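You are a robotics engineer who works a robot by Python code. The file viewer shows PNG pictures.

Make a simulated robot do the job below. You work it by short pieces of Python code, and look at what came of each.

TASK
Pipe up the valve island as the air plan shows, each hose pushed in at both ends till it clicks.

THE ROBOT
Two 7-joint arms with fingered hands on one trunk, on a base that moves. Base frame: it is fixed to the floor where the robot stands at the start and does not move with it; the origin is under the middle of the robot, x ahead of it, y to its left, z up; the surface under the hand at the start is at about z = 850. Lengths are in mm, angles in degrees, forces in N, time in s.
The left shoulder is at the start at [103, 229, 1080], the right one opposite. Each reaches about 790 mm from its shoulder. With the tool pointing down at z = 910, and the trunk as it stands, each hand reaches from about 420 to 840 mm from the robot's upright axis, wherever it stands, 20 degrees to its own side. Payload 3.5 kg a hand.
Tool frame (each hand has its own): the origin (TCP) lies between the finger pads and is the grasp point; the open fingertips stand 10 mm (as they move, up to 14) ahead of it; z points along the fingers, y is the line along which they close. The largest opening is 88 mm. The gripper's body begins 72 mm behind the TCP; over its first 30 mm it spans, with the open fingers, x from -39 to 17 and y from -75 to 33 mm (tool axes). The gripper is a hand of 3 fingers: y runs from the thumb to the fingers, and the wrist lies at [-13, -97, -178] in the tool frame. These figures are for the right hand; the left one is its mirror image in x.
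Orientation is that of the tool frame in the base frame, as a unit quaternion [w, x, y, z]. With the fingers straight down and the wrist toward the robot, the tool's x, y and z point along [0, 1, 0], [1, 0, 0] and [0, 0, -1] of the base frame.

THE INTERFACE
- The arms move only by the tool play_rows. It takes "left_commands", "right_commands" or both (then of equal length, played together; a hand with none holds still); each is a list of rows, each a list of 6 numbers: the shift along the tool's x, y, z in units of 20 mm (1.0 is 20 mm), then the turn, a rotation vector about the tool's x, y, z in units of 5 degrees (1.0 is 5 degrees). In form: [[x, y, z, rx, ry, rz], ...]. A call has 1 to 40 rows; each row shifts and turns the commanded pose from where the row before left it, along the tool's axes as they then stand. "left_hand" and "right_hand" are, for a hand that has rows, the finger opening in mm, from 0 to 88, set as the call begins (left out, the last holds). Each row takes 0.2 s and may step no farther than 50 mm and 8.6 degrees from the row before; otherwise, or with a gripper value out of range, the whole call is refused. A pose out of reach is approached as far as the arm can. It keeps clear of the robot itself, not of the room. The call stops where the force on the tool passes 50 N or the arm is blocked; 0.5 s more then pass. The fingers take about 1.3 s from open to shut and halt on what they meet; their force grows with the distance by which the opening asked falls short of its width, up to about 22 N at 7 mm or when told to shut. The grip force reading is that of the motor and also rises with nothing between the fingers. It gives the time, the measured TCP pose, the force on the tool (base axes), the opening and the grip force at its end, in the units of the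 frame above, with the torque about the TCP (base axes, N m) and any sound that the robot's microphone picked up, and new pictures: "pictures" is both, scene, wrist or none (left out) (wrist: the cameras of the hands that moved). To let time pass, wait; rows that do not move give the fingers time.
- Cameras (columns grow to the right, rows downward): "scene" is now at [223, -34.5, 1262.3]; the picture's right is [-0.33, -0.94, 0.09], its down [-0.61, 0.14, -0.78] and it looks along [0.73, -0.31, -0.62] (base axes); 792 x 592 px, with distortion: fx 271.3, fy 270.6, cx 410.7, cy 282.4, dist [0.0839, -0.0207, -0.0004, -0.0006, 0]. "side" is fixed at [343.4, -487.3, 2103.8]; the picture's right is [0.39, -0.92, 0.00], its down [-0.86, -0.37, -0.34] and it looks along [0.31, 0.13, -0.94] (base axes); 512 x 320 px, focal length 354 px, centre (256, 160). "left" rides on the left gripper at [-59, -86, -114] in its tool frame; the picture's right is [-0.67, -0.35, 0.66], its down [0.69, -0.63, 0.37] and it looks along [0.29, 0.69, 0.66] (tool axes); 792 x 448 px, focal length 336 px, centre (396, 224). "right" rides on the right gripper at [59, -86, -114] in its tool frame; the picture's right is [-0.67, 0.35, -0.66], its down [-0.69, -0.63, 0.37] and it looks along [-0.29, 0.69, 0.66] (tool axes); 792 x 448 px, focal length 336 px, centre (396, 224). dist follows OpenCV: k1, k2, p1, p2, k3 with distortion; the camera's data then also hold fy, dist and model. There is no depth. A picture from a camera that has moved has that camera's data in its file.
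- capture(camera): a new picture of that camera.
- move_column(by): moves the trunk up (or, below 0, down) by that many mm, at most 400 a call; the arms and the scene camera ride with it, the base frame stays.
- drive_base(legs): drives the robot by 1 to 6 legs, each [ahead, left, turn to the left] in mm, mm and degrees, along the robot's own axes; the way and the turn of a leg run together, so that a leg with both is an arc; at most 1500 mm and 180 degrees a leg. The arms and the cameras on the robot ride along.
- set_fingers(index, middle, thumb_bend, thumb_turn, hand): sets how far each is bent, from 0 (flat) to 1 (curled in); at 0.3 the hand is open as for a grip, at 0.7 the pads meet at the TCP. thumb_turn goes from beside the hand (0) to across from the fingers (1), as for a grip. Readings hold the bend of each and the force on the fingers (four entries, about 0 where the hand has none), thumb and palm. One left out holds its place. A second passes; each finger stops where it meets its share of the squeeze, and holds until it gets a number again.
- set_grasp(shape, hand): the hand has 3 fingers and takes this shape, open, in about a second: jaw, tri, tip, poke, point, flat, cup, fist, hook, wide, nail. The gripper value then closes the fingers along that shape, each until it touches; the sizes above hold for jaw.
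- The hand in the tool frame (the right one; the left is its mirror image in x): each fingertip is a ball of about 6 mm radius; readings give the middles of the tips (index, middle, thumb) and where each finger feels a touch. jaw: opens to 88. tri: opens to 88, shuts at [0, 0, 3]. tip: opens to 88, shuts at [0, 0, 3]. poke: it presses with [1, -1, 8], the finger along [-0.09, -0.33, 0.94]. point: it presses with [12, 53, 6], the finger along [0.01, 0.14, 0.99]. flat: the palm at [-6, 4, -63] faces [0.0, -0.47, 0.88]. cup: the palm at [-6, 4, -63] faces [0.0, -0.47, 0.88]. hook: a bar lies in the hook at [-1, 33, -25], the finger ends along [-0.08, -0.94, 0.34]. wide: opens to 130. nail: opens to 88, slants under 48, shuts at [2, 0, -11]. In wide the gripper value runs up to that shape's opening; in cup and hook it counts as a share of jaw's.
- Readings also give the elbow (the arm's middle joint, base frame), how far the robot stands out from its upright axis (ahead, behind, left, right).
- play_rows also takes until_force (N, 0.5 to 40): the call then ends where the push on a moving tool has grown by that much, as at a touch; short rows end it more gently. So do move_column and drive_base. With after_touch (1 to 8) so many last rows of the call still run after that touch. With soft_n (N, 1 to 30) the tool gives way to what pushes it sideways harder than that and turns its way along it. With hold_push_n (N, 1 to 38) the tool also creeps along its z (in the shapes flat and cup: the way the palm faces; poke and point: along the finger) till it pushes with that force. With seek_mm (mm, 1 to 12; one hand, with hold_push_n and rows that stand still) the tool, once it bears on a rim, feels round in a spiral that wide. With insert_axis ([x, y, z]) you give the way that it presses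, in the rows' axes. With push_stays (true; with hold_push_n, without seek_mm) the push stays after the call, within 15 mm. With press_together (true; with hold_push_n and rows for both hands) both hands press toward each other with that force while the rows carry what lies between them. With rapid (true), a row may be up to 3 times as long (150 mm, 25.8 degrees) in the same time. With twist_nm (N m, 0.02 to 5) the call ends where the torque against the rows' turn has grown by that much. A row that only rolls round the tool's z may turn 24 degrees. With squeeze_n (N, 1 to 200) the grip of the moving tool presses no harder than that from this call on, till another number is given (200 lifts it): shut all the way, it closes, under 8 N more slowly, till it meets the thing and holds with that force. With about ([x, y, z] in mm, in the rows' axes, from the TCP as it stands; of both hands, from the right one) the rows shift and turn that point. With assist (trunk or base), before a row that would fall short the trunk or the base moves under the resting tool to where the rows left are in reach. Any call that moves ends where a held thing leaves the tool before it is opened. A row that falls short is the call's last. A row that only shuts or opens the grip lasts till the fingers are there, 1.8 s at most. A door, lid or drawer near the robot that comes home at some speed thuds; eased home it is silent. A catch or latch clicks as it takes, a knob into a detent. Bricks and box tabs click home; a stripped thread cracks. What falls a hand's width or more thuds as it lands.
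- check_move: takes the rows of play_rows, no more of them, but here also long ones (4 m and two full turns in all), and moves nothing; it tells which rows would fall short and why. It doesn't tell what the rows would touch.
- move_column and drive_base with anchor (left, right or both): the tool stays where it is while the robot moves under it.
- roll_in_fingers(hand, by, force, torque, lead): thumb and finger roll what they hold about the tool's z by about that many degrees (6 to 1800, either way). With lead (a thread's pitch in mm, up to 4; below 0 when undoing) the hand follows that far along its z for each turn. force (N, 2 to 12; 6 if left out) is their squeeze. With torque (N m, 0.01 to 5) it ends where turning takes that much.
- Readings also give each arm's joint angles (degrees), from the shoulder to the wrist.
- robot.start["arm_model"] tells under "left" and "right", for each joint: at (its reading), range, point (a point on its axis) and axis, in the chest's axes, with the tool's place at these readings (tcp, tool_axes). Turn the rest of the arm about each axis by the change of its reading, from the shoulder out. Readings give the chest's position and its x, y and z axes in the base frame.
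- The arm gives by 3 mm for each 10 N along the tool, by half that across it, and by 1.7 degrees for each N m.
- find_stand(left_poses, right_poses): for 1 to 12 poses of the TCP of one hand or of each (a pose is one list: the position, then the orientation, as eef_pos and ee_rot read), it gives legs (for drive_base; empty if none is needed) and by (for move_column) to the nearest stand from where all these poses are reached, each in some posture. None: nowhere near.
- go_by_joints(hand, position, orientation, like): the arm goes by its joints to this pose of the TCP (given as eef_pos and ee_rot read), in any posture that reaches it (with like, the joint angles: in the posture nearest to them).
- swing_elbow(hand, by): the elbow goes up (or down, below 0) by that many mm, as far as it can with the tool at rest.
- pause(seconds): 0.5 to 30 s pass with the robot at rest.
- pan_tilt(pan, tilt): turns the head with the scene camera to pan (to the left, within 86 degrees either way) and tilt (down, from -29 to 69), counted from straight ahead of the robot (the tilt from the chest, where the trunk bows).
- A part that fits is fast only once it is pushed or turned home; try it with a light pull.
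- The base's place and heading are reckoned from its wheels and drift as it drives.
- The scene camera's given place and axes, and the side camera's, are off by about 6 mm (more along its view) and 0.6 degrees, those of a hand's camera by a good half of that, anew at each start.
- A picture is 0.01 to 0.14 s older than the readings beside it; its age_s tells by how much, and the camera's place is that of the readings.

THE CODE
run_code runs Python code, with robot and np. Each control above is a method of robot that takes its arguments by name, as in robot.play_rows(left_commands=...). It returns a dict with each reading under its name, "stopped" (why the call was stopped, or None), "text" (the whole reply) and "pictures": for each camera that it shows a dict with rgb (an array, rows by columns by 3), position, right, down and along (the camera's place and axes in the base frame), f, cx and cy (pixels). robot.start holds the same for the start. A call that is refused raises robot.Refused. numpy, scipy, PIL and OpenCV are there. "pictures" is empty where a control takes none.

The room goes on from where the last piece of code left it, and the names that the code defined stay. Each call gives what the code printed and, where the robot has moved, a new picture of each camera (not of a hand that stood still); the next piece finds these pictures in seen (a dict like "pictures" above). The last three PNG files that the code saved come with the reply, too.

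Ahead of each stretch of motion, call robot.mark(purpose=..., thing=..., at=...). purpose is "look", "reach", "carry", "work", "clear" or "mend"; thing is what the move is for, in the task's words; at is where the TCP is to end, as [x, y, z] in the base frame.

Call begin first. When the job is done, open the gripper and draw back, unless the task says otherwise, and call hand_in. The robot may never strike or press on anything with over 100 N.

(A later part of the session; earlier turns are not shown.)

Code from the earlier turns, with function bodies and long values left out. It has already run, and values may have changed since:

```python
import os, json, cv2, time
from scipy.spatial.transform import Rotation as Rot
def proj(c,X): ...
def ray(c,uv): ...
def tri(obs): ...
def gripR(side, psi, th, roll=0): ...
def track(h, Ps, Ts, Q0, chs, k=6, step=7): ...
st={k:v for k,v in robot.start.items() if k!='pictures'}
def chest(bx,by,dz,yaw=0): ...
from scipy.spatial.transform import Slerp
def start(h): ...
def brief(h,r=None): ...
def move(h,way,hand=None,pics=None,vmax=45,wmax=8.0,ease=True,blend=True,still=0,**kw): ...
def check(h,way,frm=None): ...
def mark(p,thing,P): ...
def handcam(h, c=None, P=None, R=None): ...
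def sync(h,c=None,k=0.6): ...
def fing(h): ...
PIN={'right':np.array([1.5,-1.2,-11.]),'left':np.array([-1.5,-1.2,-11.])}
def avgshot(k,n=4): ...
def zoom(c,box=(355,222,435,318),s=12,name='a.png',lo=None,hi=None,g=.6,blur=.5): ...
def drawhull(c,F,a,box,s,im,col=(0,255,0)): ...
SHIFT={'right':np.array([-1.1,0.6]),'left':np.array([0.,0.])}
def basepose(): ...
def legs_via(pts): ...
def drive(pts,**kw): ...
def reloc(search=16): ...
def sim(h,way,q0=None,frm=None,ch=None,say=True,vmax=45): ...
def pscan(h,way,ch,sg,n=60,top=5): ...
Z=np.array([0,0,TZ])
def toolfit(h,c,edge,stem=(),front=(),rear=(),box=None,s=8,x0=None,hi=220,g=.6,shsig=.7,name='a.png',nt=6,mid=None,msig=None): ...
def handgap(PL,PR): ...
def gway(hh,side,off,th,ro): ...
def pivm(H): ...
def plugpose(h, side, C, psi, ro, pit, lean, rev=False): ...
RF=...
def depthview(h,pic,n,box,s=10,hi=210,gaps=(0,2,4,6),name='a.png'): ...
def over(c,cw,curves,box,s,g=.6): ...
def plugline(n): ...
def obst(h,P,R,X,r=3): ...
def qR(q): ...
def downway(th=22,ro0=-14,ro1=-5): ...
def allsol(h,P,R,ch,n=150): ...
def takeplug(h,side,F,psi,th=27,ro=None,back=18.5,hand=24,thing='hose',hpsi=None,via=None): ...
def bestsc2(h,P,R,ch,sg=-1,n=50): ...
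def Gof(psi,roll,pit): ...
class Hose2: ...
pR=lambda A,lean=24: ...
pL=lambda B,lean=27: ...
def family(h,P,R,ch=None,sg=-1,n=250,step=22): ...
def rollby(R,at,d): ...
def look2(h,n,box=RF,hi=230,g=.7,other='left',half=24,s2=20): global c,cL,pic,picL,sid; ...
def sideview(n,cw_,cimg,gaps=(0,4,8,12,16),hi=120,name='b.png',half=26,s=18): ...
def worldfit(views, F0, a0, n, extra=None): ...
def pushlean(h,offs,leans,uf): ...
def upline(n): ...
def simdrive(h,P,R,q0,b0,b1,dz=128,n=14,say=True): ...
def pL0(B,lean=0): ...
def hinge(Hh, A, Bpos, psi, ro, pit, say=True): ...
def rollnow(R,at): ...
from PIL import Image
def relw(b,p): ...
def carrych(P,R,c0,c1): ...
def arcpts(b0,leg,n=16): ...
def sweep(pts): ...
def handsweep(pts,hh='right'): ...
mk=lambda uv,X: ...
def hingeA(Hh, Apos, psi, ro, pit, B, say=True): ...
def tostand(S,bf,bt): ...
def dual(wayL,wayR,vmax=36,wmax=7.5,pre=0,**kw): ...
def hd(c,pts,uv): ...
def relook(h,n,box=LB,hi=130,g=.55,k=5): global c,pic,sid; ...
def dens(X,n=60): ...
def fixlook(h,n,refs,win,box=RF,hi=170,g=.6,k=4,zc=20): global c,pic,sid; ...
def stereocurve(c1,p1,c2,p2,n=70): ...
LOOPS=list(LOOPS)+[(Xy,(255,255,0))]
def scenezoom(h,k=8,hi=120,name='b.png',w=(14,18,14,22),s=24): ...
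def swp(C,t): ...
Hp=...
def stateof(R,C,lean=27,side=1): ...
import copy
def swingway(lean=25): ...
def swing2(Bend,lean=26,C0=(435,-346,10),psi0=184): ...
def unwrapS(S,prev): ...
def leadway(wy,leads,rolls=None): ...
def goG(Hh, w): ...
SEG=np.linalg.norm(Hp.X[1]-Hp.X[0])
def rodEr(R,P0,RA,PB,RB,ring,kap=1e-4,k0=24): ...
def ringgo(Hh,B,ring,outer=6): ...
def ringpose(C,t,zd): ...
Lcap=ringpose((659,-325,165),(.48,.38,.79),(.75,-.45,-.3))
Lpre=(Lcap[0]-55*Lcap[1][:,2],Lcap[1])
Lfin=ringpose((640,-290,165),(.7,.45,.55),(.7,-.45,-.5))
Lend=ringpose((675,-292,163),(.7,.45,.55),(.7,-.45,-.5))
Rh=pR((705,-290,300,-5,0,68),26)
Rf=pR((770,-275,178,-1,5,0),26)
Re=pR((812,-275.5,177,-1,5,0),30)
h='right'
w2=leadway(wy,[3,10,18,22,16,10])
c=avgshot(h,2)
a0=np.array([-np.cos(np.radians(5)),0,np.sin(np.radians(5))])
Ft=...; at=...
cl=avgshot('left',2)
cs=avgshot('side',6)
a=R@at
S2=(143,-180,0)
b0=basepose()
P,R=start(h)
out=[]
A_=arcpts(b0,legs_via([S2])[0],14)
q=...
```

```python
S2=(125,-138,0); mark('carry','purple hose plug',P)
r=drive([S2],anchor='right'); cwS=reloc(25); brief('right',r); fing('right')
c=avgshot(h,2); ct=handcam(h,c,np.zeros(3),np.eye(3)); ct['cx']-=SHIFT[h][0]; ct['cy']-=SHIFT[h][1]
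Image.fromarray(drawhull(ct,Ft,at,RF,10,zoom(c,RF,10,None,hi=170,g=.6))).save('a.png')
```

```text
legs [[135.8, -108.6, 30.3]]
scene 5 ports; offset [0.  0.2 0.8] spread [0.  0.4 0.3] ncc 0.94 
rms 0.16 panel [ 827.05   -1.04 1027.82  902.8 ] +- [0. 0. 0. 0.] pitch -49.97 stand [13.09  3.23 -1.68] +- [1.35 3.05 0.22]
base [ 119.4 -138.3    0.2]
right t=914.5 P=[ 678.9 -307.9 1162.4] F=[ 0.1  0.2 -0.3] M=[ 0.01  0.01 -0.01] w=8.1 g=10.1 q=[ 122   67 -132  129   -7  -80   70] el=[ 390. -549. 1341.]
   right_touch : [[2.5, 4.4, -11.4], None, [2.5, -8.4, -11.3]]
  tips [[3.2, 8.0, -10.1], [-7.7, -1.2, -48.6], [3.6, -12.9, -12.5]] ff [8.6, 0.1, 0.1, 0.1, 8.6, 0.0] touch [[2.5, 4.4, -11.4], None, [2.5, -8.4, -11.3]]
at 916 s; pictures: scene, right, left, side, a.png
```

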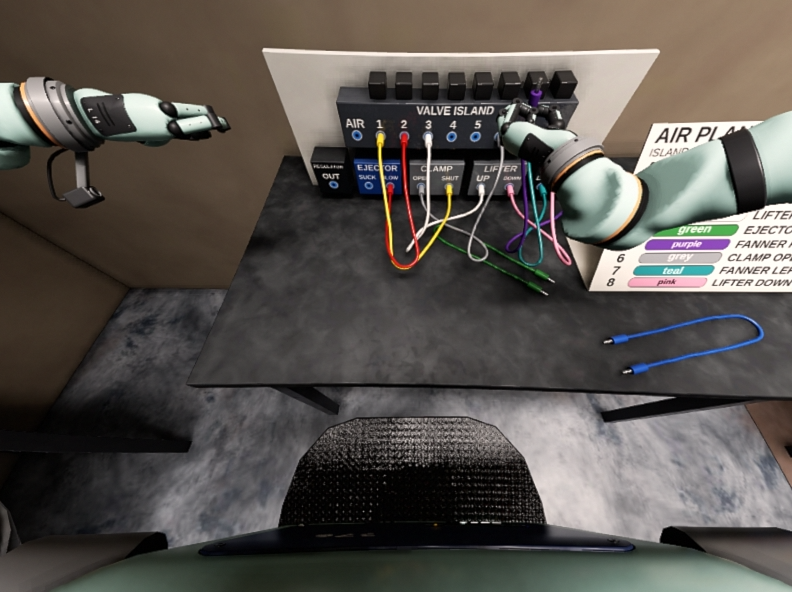

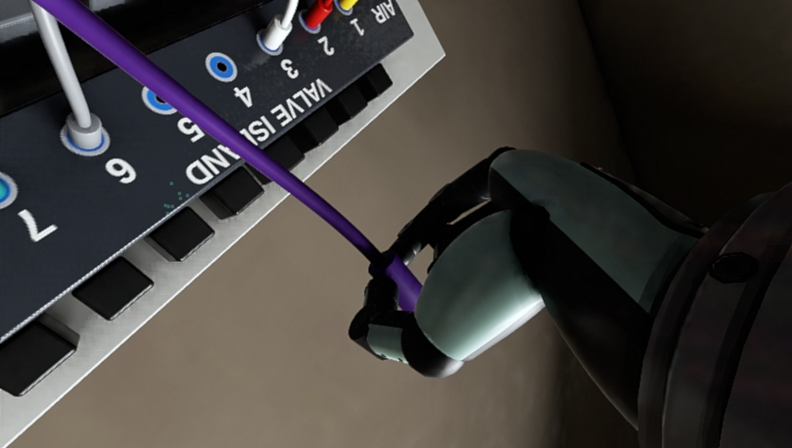

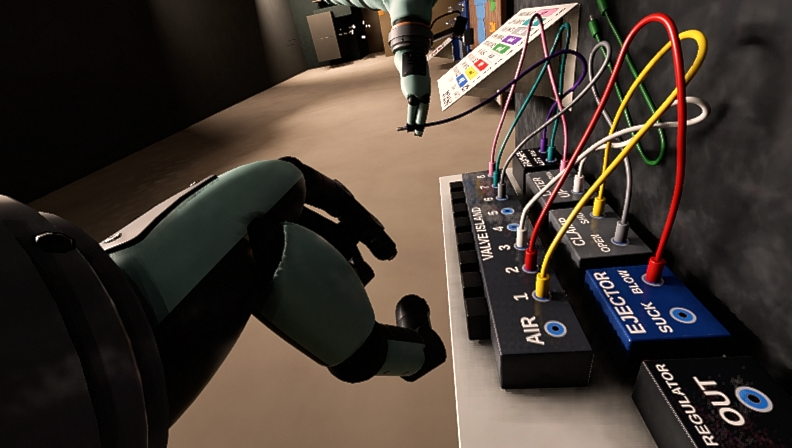

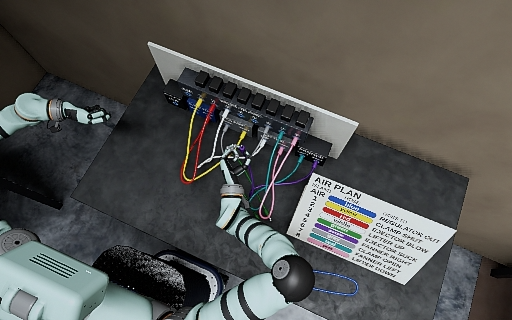

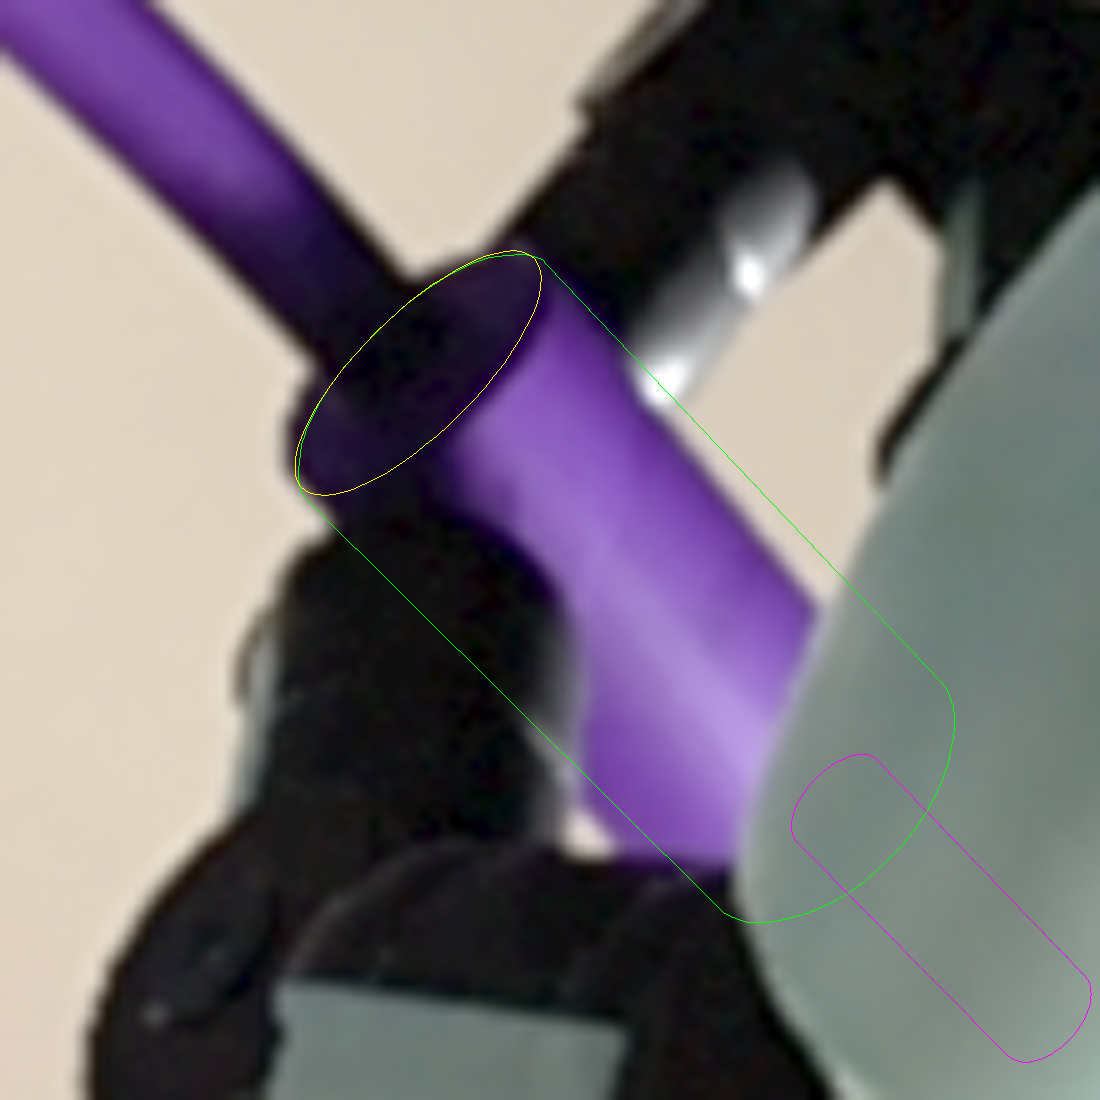

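```python
a0=np.array([-np.cos(np.radians(8)),0,np.sin(np.radians(8))])
Ft,at=toolfit(h,c,[(650,412),(730,510),(812,605),(585,815),(612,850),(312,510)],rear=[(284,450),(296,405),(440,268),(490,245)],box=RF,s=10,x0=(PIN[h]+19*a0,a0),nt=2,hi=170,name='c.png')
def setplug(Hh,P,R,at):
    ln=np.degrees(np.arcsin(at[2])); G=R@gripR(1,0,ln,0).T; Rv=G@gripR(1,0,26,0); C_=P+R@PIN['right']; return goG(Hh,(C_-Rv@PIN['right'],Rv))
Ha=copy.deepcopy(Hp)
for w in w2: goG(Ha,w)
P,R=start(h); print(setplug(Ha,P,R,at),Ha.B.round())
def overlay(cw,X,box,s,col=(255,255,0),hi=220):
    im=zoom(cw,box,s,None,hi=hi,g=.7).copy(); uv=(proj(cw,X)+.5-box[:2])*s
    for p in uv: cv2.circle(im,(int(p[0]),int(p[1])),2,col,-1)
    return im
cl=avgshot('left',2); cwl=handcam('left',cl,*sync('left',cl))
Image.fromarray(overlay(cwl,Ha.X,(380,0,640,200),5)).save('a.png')
Image.fromarray(overlay(cwS,Ha.X,(450,70,620,290),5)).save('b.png')
```

```text
front [-17.7  -1.8  -7.6] axis [-0.98  0.02  0.17] +- [4.3 3.7] lean 9.8 yaw 1.1 shift/bias [-0.6  0.4 -0.5] tip [-32.9  -1.5  -4.9] +- [0.6 2.3 2.7]
  res [-0.9 -0.7  0.4 -0.3  0.4  0.4 -1.  -0.7 -0.   1.6  0.3 -0.2 -0.1  0.3 -0.6 -0.1 -0.  -1. ] pinch behind front 20.3 mid [  2.3  -2.  -11.4] 2
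mA [ -6.   5. -35.] mB [-6.  2. 17.] apex [ 615. -345.   53.] zmin 44 [ 668. -306.  308.  122. -137.   90.]
at 916 s; pictures: c.png, a.png, b.png
```

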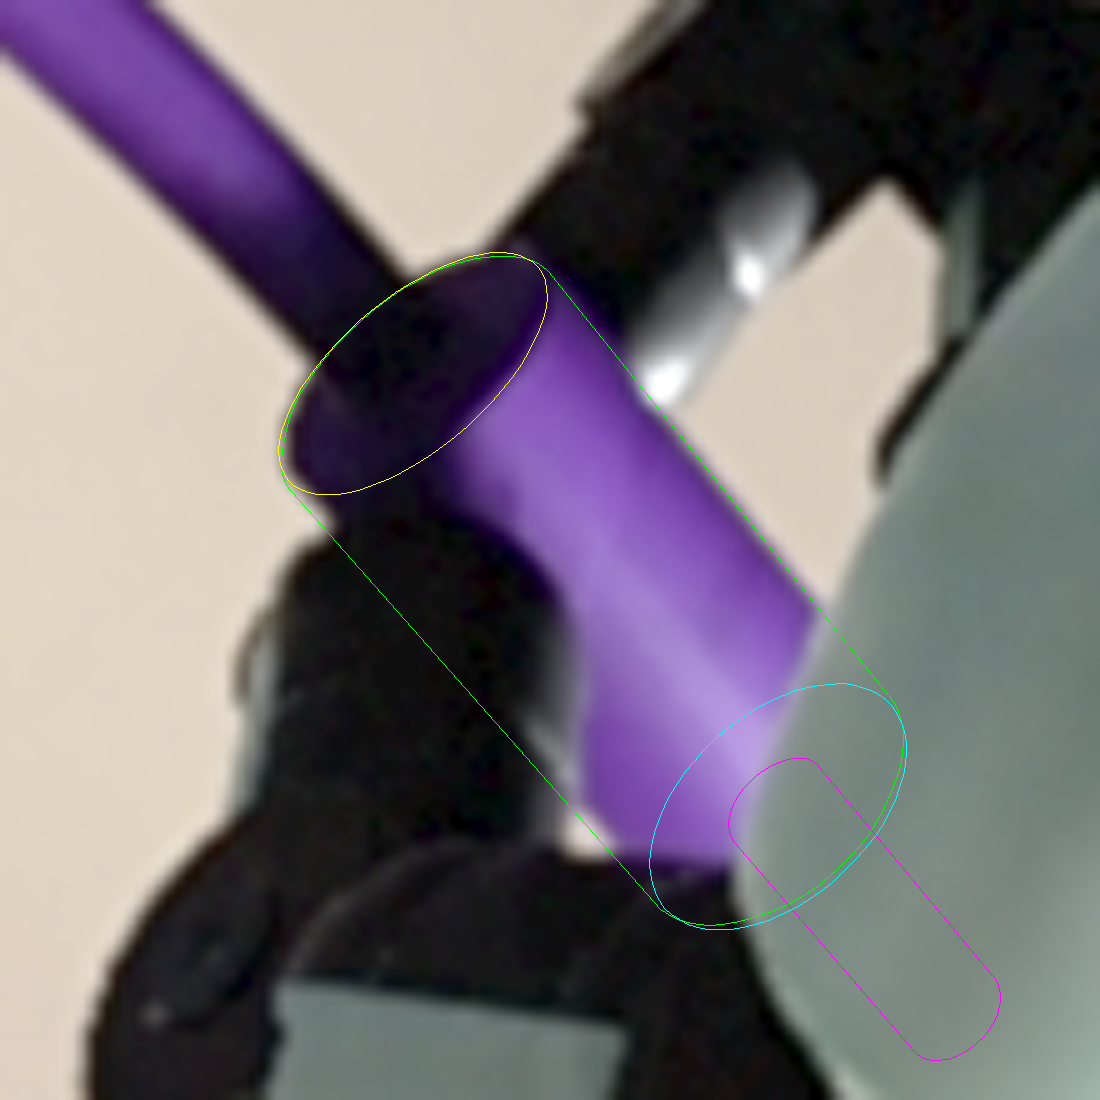

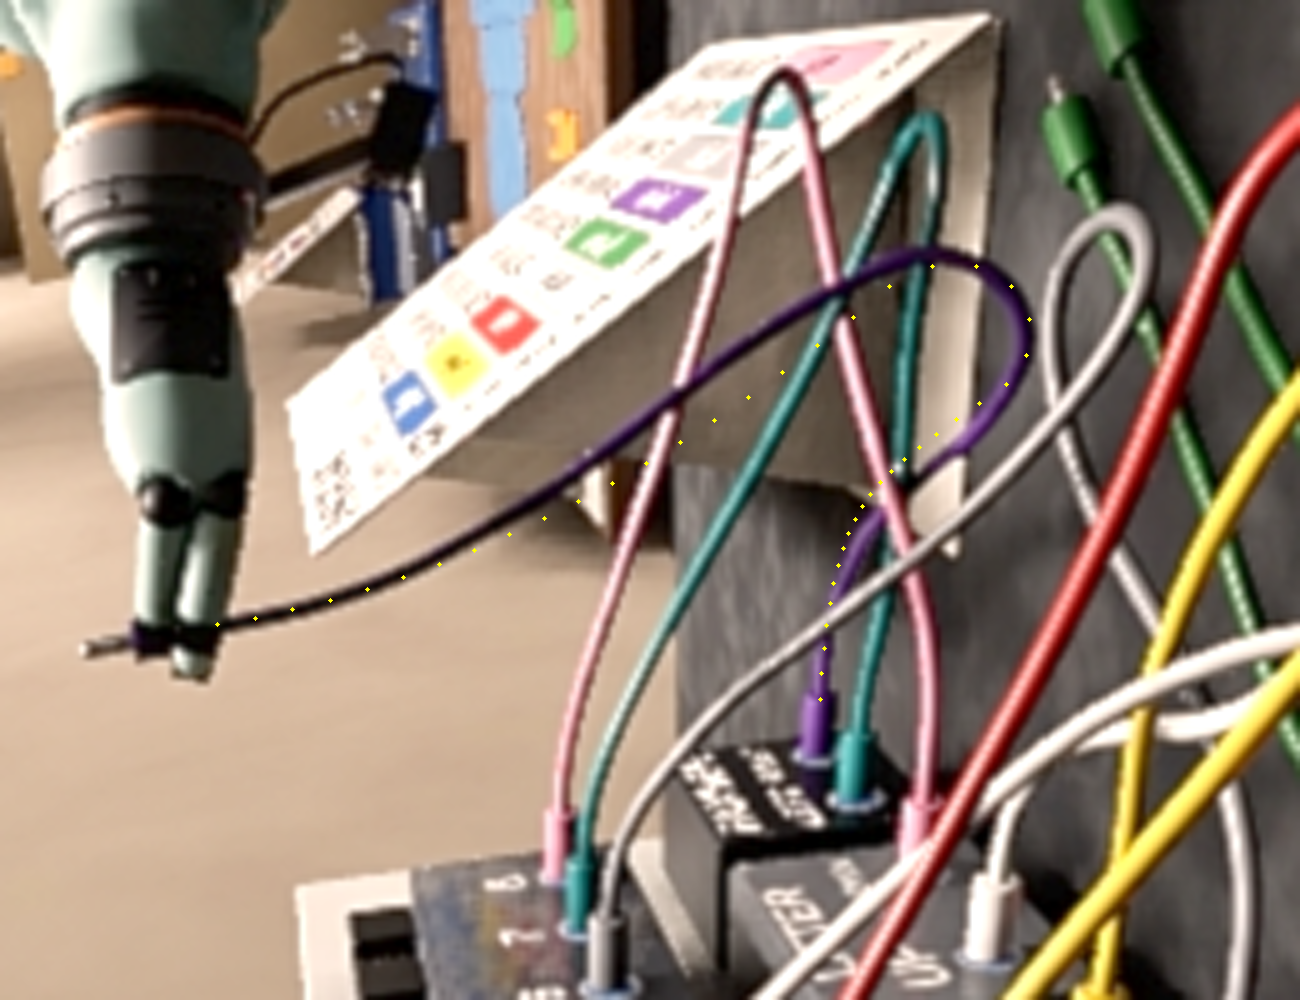

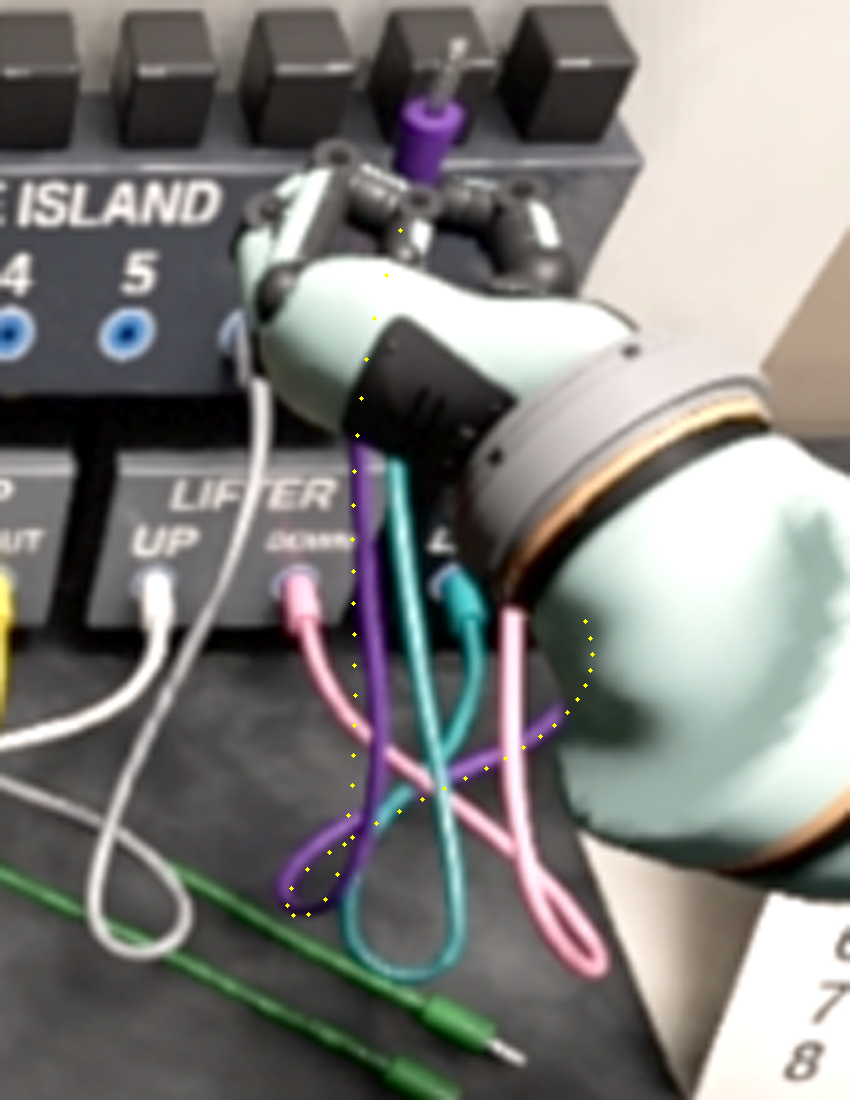

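```python
Rh2=pR((738,-288,292,-6,0,74),26)   # hand tilted 100 deg
Hc=copy.deepcopy(Ha); print(goG(Hc,pR((738,-288,292,-6,0,88),26))); print(goG(Hc,Rh2)); X=Hc.X-Z
for k in range(44,22,-2): print(round((44-k)*SEG),X[k].round(),((X[k]-X[k-1])/SEG).round(2))
k=32; t_=(X[k+1]-X[k-1])/2/SEG
for zd in [(.75,-.45,-.3),(.6,-.65,-.25),(.5,-.75,-.2)]:
    Lcap=ringpose(X[k]+[-5,-3,0],t_,zd); Lpre=(Lcap[0]-55*Lcap[1][:,2],Lcap[1])
    print(zd,Lcap[1][:,2].round(2),Lcap[1][:,1].round(2),'gap',handgap(Lcap,Rh2),handgap(Lpre,Rh2),[[obst('left',*w,dens(l[0])) for w in (Lpre,Lcap)] for l in LOOPS[:4]])
    sim('left',[ringpose((600,-120,230),t_,zd),Lpre,Lcap,Lfin,Lend])
sim('right',[Rh2,Rf,Re]); print(check('right',[Rh2,Rf,pR((820,-275.5,177,-1,5,0),30)]))
```

```text
mA [ -6.   4. -43.] mB [-8. 10. 19.] apex [ 651. -321.   48.] zmin 39
mA [ -7.   4. -41.] mB [-8. -1. 19.] apex [ 640. -327.   51.] zmin 41
0 [ 735. -288.  282.] [0.28 0.01 0.96]
24 [ 729. -289.  259.] [0.29 0.14 0.95]
48 [ 721. -293.  237.] [0.31 0.23 0.92]
72 [ 714. -299.  215.] [0.34 0.28 0.9 ]
97 [ 705. -306.  193.] [0.37 0.31 0.87]
121 [ 696. -314.  172.] [0.42 0.31 0.85]
145 [ 686. -321.  152.] [0.47 0.28 0.84]
169 [ 674. -328.  131.] [0.53 0.21 0.82]
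193 [ 661. -332.  112.] [0.6  0.11 0.79]
217 [ 646. -334.   93.] [ 0.66 -0.05  0.75]
241 [ 633. -331.   73.] [-0.07 -0.21  0.97]
(0.75, -0.45, -0.3) [ 0.83 -0.48 -0.29] [-0.32 -0.83  0.46] gap 18.0 28.0 [[np.float64(98.0), np.float64(50.0)], [np.float64(62.0), np.float64(16.0)], [np.float64(61.0), np.float64(37.0)], [np.float64(71.0), np.float64(54.0)]]
0 q [ 60  57 -61 119 -28 -12  50] minscore 23 lim 23 arm 201 hand 150 body 243
1 q [ 60  19 -60  88 -15 -13  19] minscore 29 lim 29 arm 119 hand 87 body 206
2 q [ 63  10 -56  69 -42   0  36] minscore 33 lim 33 arm 114 hand 71 body 184
3 q [ 76  26 -79  90 -26 -29  83] minscore 39 lim 39 arm 134 hand 82 body 205
4 q [ 80  24 -82  81 -38 -24  98] minscore 47 lim 47 arm 164 hand 104 body 230
(0.6, -0.65, -0.25) [ 0.72 -0.67 -0.16] [-0.52 -0.68  0.52] gap 21.0 46.0 [[np.float64(106.0), np.float64(57.0)], [np.float64(50.0), np.float64(6.0)], [np.float64(21.0), np.float64(-4.0)], [np.float64(29.0), np.float64(27.0)]]
0 q [ 38  37 -30 109 -66  30  51] minscore 30 lim 30 arm 83 hand 133 body 230
1 q [ 51  12 -45  77 -49  24  22] minscore 35 lim 35 arm 55 hand 63 body 161
2 q [ 61   5 -48  55 -28  31   0] minscore 28 lim 28 arm 86 hand 55 body 169
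3 q [ 61  20 -60  90  -1 -21  34] minscore 34 lim 34 arm 104 hand 65 body 185
4 q [ 66  19 -62  80 -10 -14  45] minscore 42 lim 42 arm 141 hand 104 body 213
(0.5, -0.75, -0.2) [ 0.63 -0.77 -0.08] [-0.63 -0.56  0.54] gap 25.0 57.0 [[np.float64(110.0), np.float64(62.0)], [np.float64(42.0), np.float64(1.0)], [np.float64(7.0), np.float64(-23.0)], [np.float64(6.0), np.float64(13.0)]]
0 q [ 37  30 -25 101 -62  47  34] minscore 34 lim 34 arm 63 hand 124 body 199
1 q [ 57  14 -51  66 -25  40  -5] minscore 37 lim 37 arm 58 hand 49 body 181
2 q [ 70   5 -63  41  -6  52 -20] minscore 21 lim 21 arm 92 hand 45 body 180
3 q [ 53  13 -49  90  22 -22   0] minscore 36 lim 36 arm 85 hand 57 body 170
4 q [ 61  15 -54  80  16 -14  10] minscore 38 lim 38 arm 118 hand 104 body 198
0 q [ 105   66 -114  110  -29  -56   69] minscore 24 lim 24 arm 147 hand 115 body 260
1 q [ 107   48 -118   65  -16   40   65] minscore 25 lim 25 arm 96 hand 53 body 257
2 q [ 100   43 -107   50  -27   46   63] minscore 30 lim 30 arm 86 hand 13 body 252
('every row is in reach', 13)
at 916 s; pictures: scene, side
```

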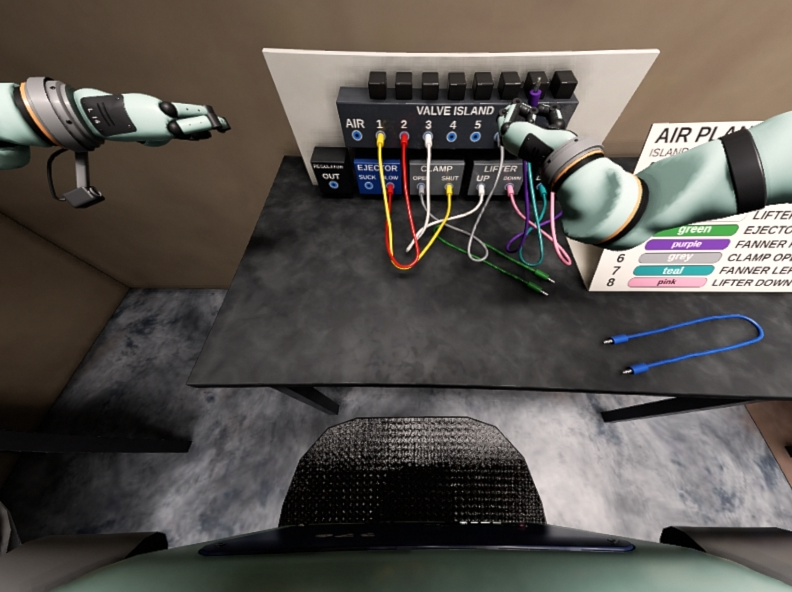

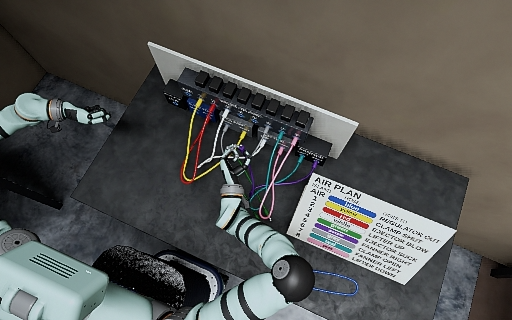

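```python
def curve2(c1,p1,c2,p2):
    B=dens(np.array(p2,float),150); out=[]
    for u in p1:
        d1=ray(c1,u); d2=np.array([ray(c2,v) for v in B]); N=np.cross(d1,d2); D=np.abs(N@(c2['position']-c1['position']))/np.linalg.norm(N,axis=1); j=D.argmin(); out.append(np.r_[tri([(c1,u),(c2,B[j])])[0]-Z,D[j]])
    return np.array(out)
pl=np.array([(380,582),(450,548),(520,507),(600,452),(680,397),(760,340),(830,292),(890,262)])/5+[380,0]-.5
ps=np.array([(358,400),(360,445),(366,520),(372,600),(377,680),(379,740),(375,800),(362,850),(345,890)])/5+[450,70]-.5
Xr=curve2(cwl,pl,cwS,ps); print(Xr.round(1))
Rnow=start('right')
Cc=np.array([np.interp(172,Xr[::-1,2],Xr[::-1,i]) for i in range(3)]); t_=Xr[2,:3]-Xr[5,:3]; t_/=np.linalg.norm(t_); print(Cc.round(1),t_.round(2))
for tt,zd in [(t_,(.75,-.45,-.3)),(t_+[.2,.1,0],(.75,-.45,-.3)),(t_+[.2,.15,0],(.65,-.6,-.3))]:
    Lcap=ringpose(Cc,tt,zd); Lpre=(Lcap[0]-55*Lcap[1][:,2],Lcap[1])
    print(zd,Lcap[1][:,2].round(2),Lcap[1][:,1].round(2),'gap',handgap(Lcap,Rnow),handgap(Lpre,Rnow),[[obst('left',*w,dens(l[0])) for w in (Lpre,Lcap)] for l in LOOPS[:4]])
    sim('left',[ringpose((590,-110,240),tt,zd),Lpre,Lcap,Lfin,Lend])
```

```text
[[ 664.6 -313.3  246.2    0.1]
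 [ 659.6 -322.3  223.1    0.3]
 [ 652.6 -331.2  200.     0.1]
 [ 641.9 -340.7  173.6    0.1]
 [ 631.1 -349.3  147.4    0.1]
 [ 619.6 -354.9  122.5    0.5]
 [ 609.1 -354.9  101.9    0.3]
 [ 603.8 -353.5   85.5    0.3]]
[ 641.2 -341.2  172. ] [0.38 0.27 0.89]
(0.75, -0.45, -0.3) [ 0.86 -0.46 -0.23] [-0.35 -0.85  0.41] gap 22.0 11.0 [[np.float64(115.0), np.float64(77.0)], [np.float64(98.0), np.float64(52.0)], [np.float64(102.0), np.float64(80.0)], [np.float64(108.0), np.float64(91.0)]]
0 q [ 58  59 -59 123 -28 -13  45] minscore 20 lim 20 arm 203 hand 156 body 232
1 q [ 58  16 -60  96 -10 -22  10] minscore 24 lim 24 arm 102 hand 100 body 195
2 q [ 65  12 -63  79 -32 -14  32] minscore 35 lim 35 arm 121 hand 88 body 192
3 q [ 73  25 -75  90 -23 -27  75] minscore 39 lim 39 arm 139 hand 92 body 206
4 q [ 76  23 -77  81 -35 -21  88] minscore 46 lim 46 arm 160 hand 104 body 228
(0.75, -0.45, -0.3) [ 0.81 -0.49 -0.32] [-0.28 -0.81  0.52] gap 22.0 9.0 [[np.float64(119.0), np.float64(76.0)], [np.float64(100.0), np.float64(57.0)], [np.float64(112.0), np.float64(79.0)], [np.float64(120.0), np.float64(101.0)]]
0 q [ 58  60 -59 122 -25 -12  52] minscore 21 lim 21 arm 206 hand 161 body 235
1 q [ 59  17 -60  96  -6 -23  18] minscore 25 lim 25 arm 108 hand 111 body 200
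2 q [ 65  12 -63  79 -28 -13  39] minscore 35 lim 35 arm 126 hand 93 body 193
3 q [ 71  24 -72  90 -20 -25  68] minscore 41 lim 41 arm 144 hand 99 body 212
4 q [ 74  22 -74  81 -32 -19  81] minscore 45 lim 45 arm 157 hand 104 body 226
(0.65, -0.6, -0.3) [ 0.77 -0.6  -0.22] [-0.38 -0.71  0.59] gap 29.0 20.0 [[np.float64(113.0), np.float64(72.0)], [np.float64(88.0), np.float64(41.0)], [np.float64(85.0), np.float64(50.0)], [np.float64(95.0), np.float64(79.0)]]
0 q [ 41  47 -39 117 -65  10  71] minscore 26 lim 26 arm 120 hand 146 body 248
1 q [  49   12  -49   91 -129    6  115] minscore 30 lim 30 arm 62 hand 90 body 148
2 q [ 69  14 -70  74 -96 -19 116] minscore 35 lim 35 arm 95 hand 78 body 177
3 q [ 82  26 -87  90 -29 -34  96] minscore 41 lim 41 arm 135 hand 86 body 211
4 q [ 86  24 -91  81 -40 -30 111] minscore 47 lim 47 arm 171 hand 104 body 230
at 916 s; pictures: none, as the robot has not moved
```

```python
I=lambda a,b,t:(a[0]+(b[0]-a[0])*t,Slerp([0,1],Rot.from_matrix([a[1],b[1]]))(t).as_matrix())
for zc in (160,148):
  Cc=np.array([np.interp(zc,Xr[::-1,2],Xr[::-1,i]) for i in range(3)])
  for tt,zd in [((.45,.27,.85),(.75,-.55,-.2)),((.5,.35,.8),(.7,-.6,-.25))]:
    Lcap=ringpose(Cc,tt,zd); Lpre=(Lcap[0]-50*Lcap[1][:,2],Lcap[1]); Lv=ringpose((590,-130,215),tt,zd)
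    print(zc,zd,Lcap[1][:,2].round(2),Lcap[1][:,1].round(2),'gap',handgap(Lcap,Rnow),handgap(Lpre,Rnow),handgap(I(Lv,Lpre,.6),Rnow),[[int(obst('left',*w,dens(l[0]))) for w in (Lv,Lpre,Lcap)] for l in LOOPS[:4]])
    sim('left',[Lv,Lpre,Lcap,Lfin,Lend])
```

```text
160 (0.75, -0.55, -0.2) [ 0.78 -0.58 -0.23] [-0.44 -0.77  0.47] gap 29.0 22.0 74.0 [[253, 102, 68], [208, 82, 37], [119, 83, 53], [116, 88, 80]]
0 q [ 42  44 -41 115 -83  14  78] minscore 26 lim 26 arm 108 hand 127 body 245
1 q [  50   12  -50   90 -128   10  107] minscore 32 lim 32 arm 55 hand 83 body 152
2 q [  66   12  -66   74 -107   -9  113] minscore 35 lim 35 arm 99 hand 72 body 179
3 q [  39   -6  -26   89 -150   38  113] minscore 14 lim 14 arm 36 hand 81 body 63
4 q [  48    1  -32   80 -141   27  120] minscore 23 lim 23 arm 63 hand 104 body 119
160 (0.7, -0.6, -0.25) [ 0.77 -0.61 -0.21] [-0.41 -0.71  0.57] gap 31.0 23.0 74.0 [[257, 99, 66], [205, 77, 32], [116, 75, 44], [111, 89, 70]]
0 q [ 37  38 -35 113 -78  17  70] minscore 27 lim 27 arm 81 hand 121 body 230
1 q [  51   13  -53   89 -114    2  103] minscore 34 lim 34 arm 46 hand 77 body 157
2 q [ 71  14 -75  73 -96 -22 119] minscore 37 lim 37 arm 115 hand 66 body 199
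3 q [ 84  27 -89  90 -30 -35 100] minscore 41 lim 41 arm 131 hand 78 body 213
4 q [ 85  24 -90  81 -40 -30 110] minscore 47 lim 47 arm 171 hand 104 body 230
148 (0.75, -0.55, -0.2) [ 0.78 -0.58 -0.23] [-0.44 -0.77  0.47] gap 34.0 29.0 78.0 [[253, 90, 62], [208, 77, 30], [119, 80, 49], [116, 87, 73]]
0 q [ 42  44 -41 115 -83  14  78] minscore 26 lim 26 arm 108 hand 127 body 245
1 q [  49   11  -51   89 -128    9  106] minscore 32 lim 32 arm 52 hand 71 body 144
2 q [  66   11  -67   73 -108  -11  113] minscore 34 lim 34 arm 91 hand 60 body 172
3 q [  39   -6  -26   89 -150   38  112] minscore 14 lim 14 arm 35 hand 73 body 61
4 q [  48    1  -31   80 -141   28  119] minscore 23 lim 23 arm 62 hand 104 body 117
148 (0.7, -0.6, -0.25) [ 0.77 -0.61 -0.21] [-0.41 -0.71  0.57] gap 35.0 29.0 78.0 [[257, 87, 60], [205, 73, 25], [116, 70, 41], [111, 82, 62]]
0 q [ 37  38 -35 113 -78  17  70] minscore 27 lim 27 arm 81 hand 121 body 230
1 q [ 52  13 -56  88 -96  -2  88] minscore 34 lim 34 arm 44 hand 65 body 157
2 q [ 72  13 -79  72 -92 -26 119] minscore 36 lim 36 arm 107 hand 54 body 200
3 q [ 85  27 -90  90 -30 -36 101] minscore 41 lim 41 arm 128 hand 70 body 214
4 q [ 86  24 -91  81 -40 -30 111] minscore 47 lim 47 arm 171 hand 104 body 230
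at 916 s; pictures: none, as the robot has not moved
```

```python
zc=150; Cc=np.array([np.interp(zc,Xr[::-1,2],Xr[::-1,i]) for i in range(3)]); tt=(.5,.32,.8); zd=(.72,-.56,-.3)
Lcap=ringpose(Cc,tt,zd); Lpre=(Lcap[0]-55*Lcap[1][:,2],Lcap[1]); Lv=ringpose((585,-130,205),tt,zd)
print(handgap(Lcap,Rnow),handgap(Lpre,Rnow),[[int(obst('left',*w,dens(l[0]))) for w in (Lv,I(Lv,Lpre,.5),Lpre,Lcap)] for l in LOOPS[:4]])
sim('left',[Lv,Lpre,Lcap]); print(check('left',[Lv,Lpre,Lcap,Lfin,Lend]))
mark('reach','purple hose',Lcap[0])
r=move('left',[Lv,Lpre],vmax=36,wmax=7.5,hand=36); fing('left')
```

```text
32.0 24.0 [[249, 169, 94, 63], [204, 128, 83, 35], [113, 77, 89, 54], [115, 79, 99, 77]]
0 q [ 47  50 -51 116 -60  -1  70] minscore 25 lim 25 arm 141 hand 118 body 241
1 q [ 57  17 -62  92 -34 -12  38] minscore 30 lim 30 arm 101 hand 78 body 192
2 q [ 56   6 -53  74 -45   2  34] minscore 29 lim 29 arm 87 hand 63 body 157
('every row is in reach', 16)
left t=919.9 P=[ 606.4 -329.7 1012.7] F=[-0.2 -0.3  0.2] M=[-0.02 -0.01  0.  ] w=35.4 g=0.0 q=[ 53  15 -57  94 -10 -10   7] el=[408. 115. 982.] err=[-0.3  1.   0.3] 0.3deg
   right_touch : [[1.8, 4.7, -10.7], None, [3.2, -9.4, -10.5]]
   left joints allow a turn about the tool's z of : [90.0, -30.0]
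  tips [[-1.5, 24.4, -10.7], [7.1, -3.2, -39.7], [-1.1, -23.9, -11.5]] ff [0.2, 0.0, 0.0, 0.1, 0.0, 0.0] touch None
at 920 s; pictures: scene, left, side
```

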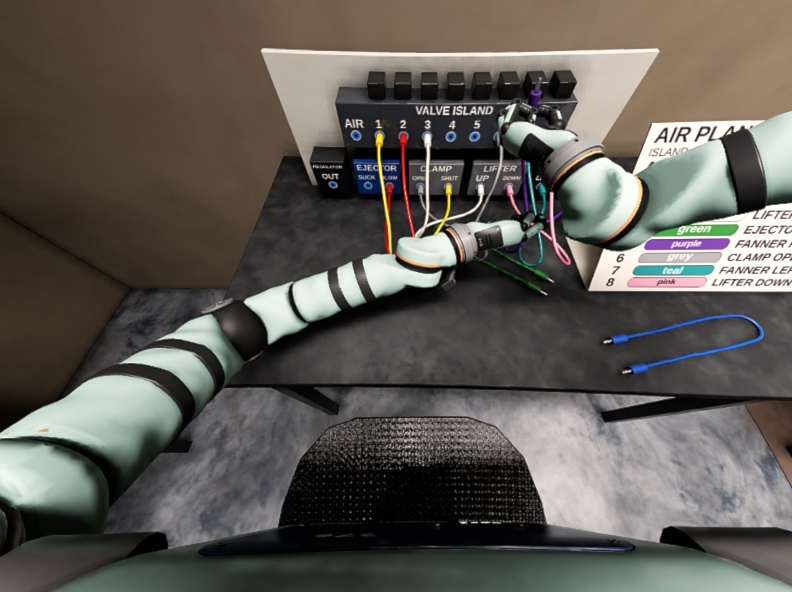

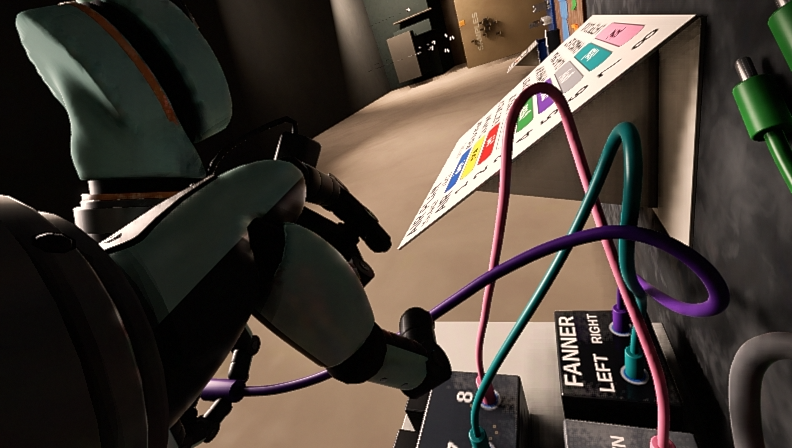

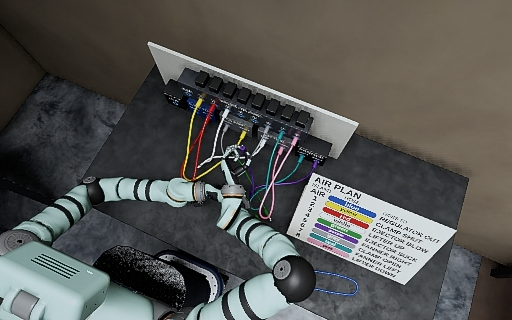

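```python
cl=avgshot('left',2); cwl2=handcam('left',cl,*sync('left',cl)); cwS=reloc(12)
im=overlay(cwl2,Xr[:,:3]+Z,(330,160,740,400),3); Image.fromarray(im).save('a.png')
P,R=start('left'); print('hose in tool frame\n',((Xr[:,:3]+Z-P)@R).round(1))
Image.fromarray(overlay(cwS,Xr[:,:3]+Z,(470,150,590,280),8)).save('b.png')
c=avgshot('right',2); ct=handcam('right',c,np.zeros(3),np.eye(3)); ct['cx']-=SHIFT['right'][0]; ct['cy']-=SHIFT['right'][1]
Image.fromarray(drawhull(ct,Ft,at,RF,10,zoom(c,RF,10,None,hi=170,g=.6))).save('c.png')
```

```text
scene 5 ports; offset [ 0.   0.3 -0.2] spread [0.  0.2 0.1] ncc 0.93 
rms 0.18 panel [ 827.05   -1.04 1027.82  902.8 ] +- [0. 0. 0. 0.] pitch -49.97 stand [13.28  3.07 -1.68] +- [0.95 2.16 0.16]
base [ 120.8 -140.7    0.2]
hose in tool frame
 [[102.7  10.4  13.6]
 [ 78.7   6.9  20.8]
 [ 53.8   4.   26.5]
 [ 24.1   1.1  30.4]
 [ -5.1  -2.3  33.7]
 [-32.7  -7.1  34.4]
 [-54.5 -14.2  31.6]
 [-69.9 -22.   31. ]]
at 920 s; pictures: a.png, b.png, c.png
```

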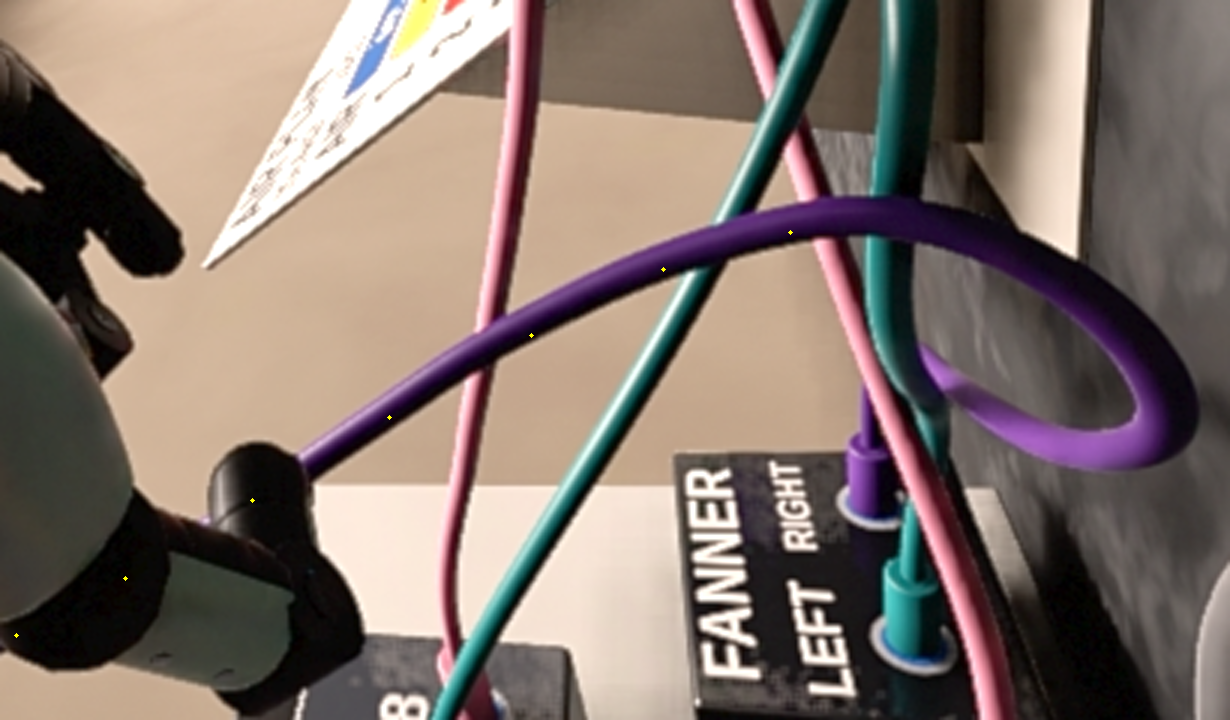

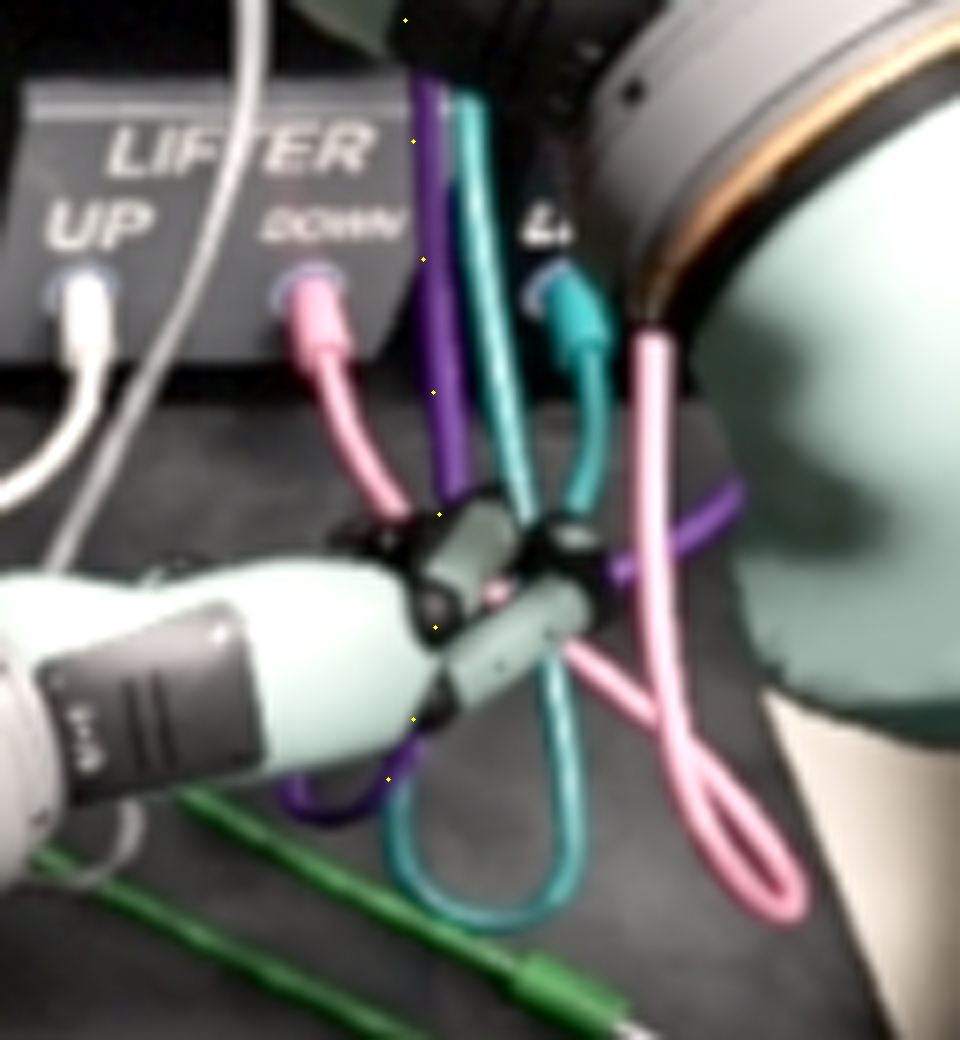

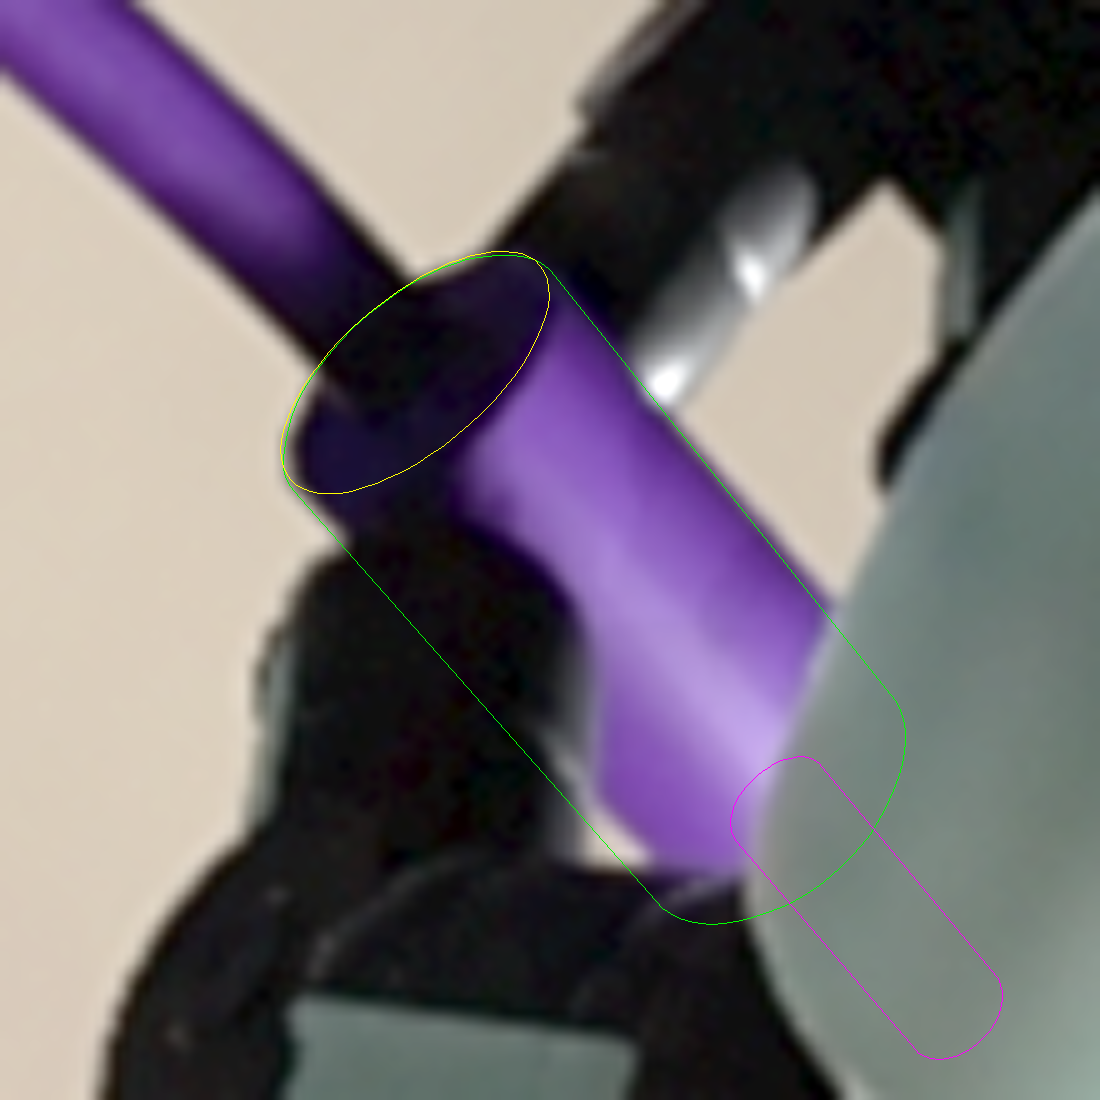

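```python
P,R=start('left'); Lcap=(P+R@[0,2.5,57],R)
r=move('left',[Lcap],vmax=22)
cl=avgshot('left',1); Image.fromarray(zoom(cl,(300,180,540,400),4.5,None,hi=150,g=.6)).save('a.png')
```

```text
left t=921.2 P=[ 650.9 -364.  1000.7] F=[0.1 0.2 0.4] M=[-0.02  0.    0.01] w=35.4 g=0.0 q=[ 57   7 -55  76 -13   0   4] el=[413.  70. 998.] err=[0.7 0.5 1.8] 0.1deg
   right_touch : [[2.2, 5.2, -10.9], None, [3.4, -9.2, -10.5]]
   left joints allow a turn about the tool's z of : [80.0, -30.0]
at 921 s; pictures: scene, left, side, a.png
```

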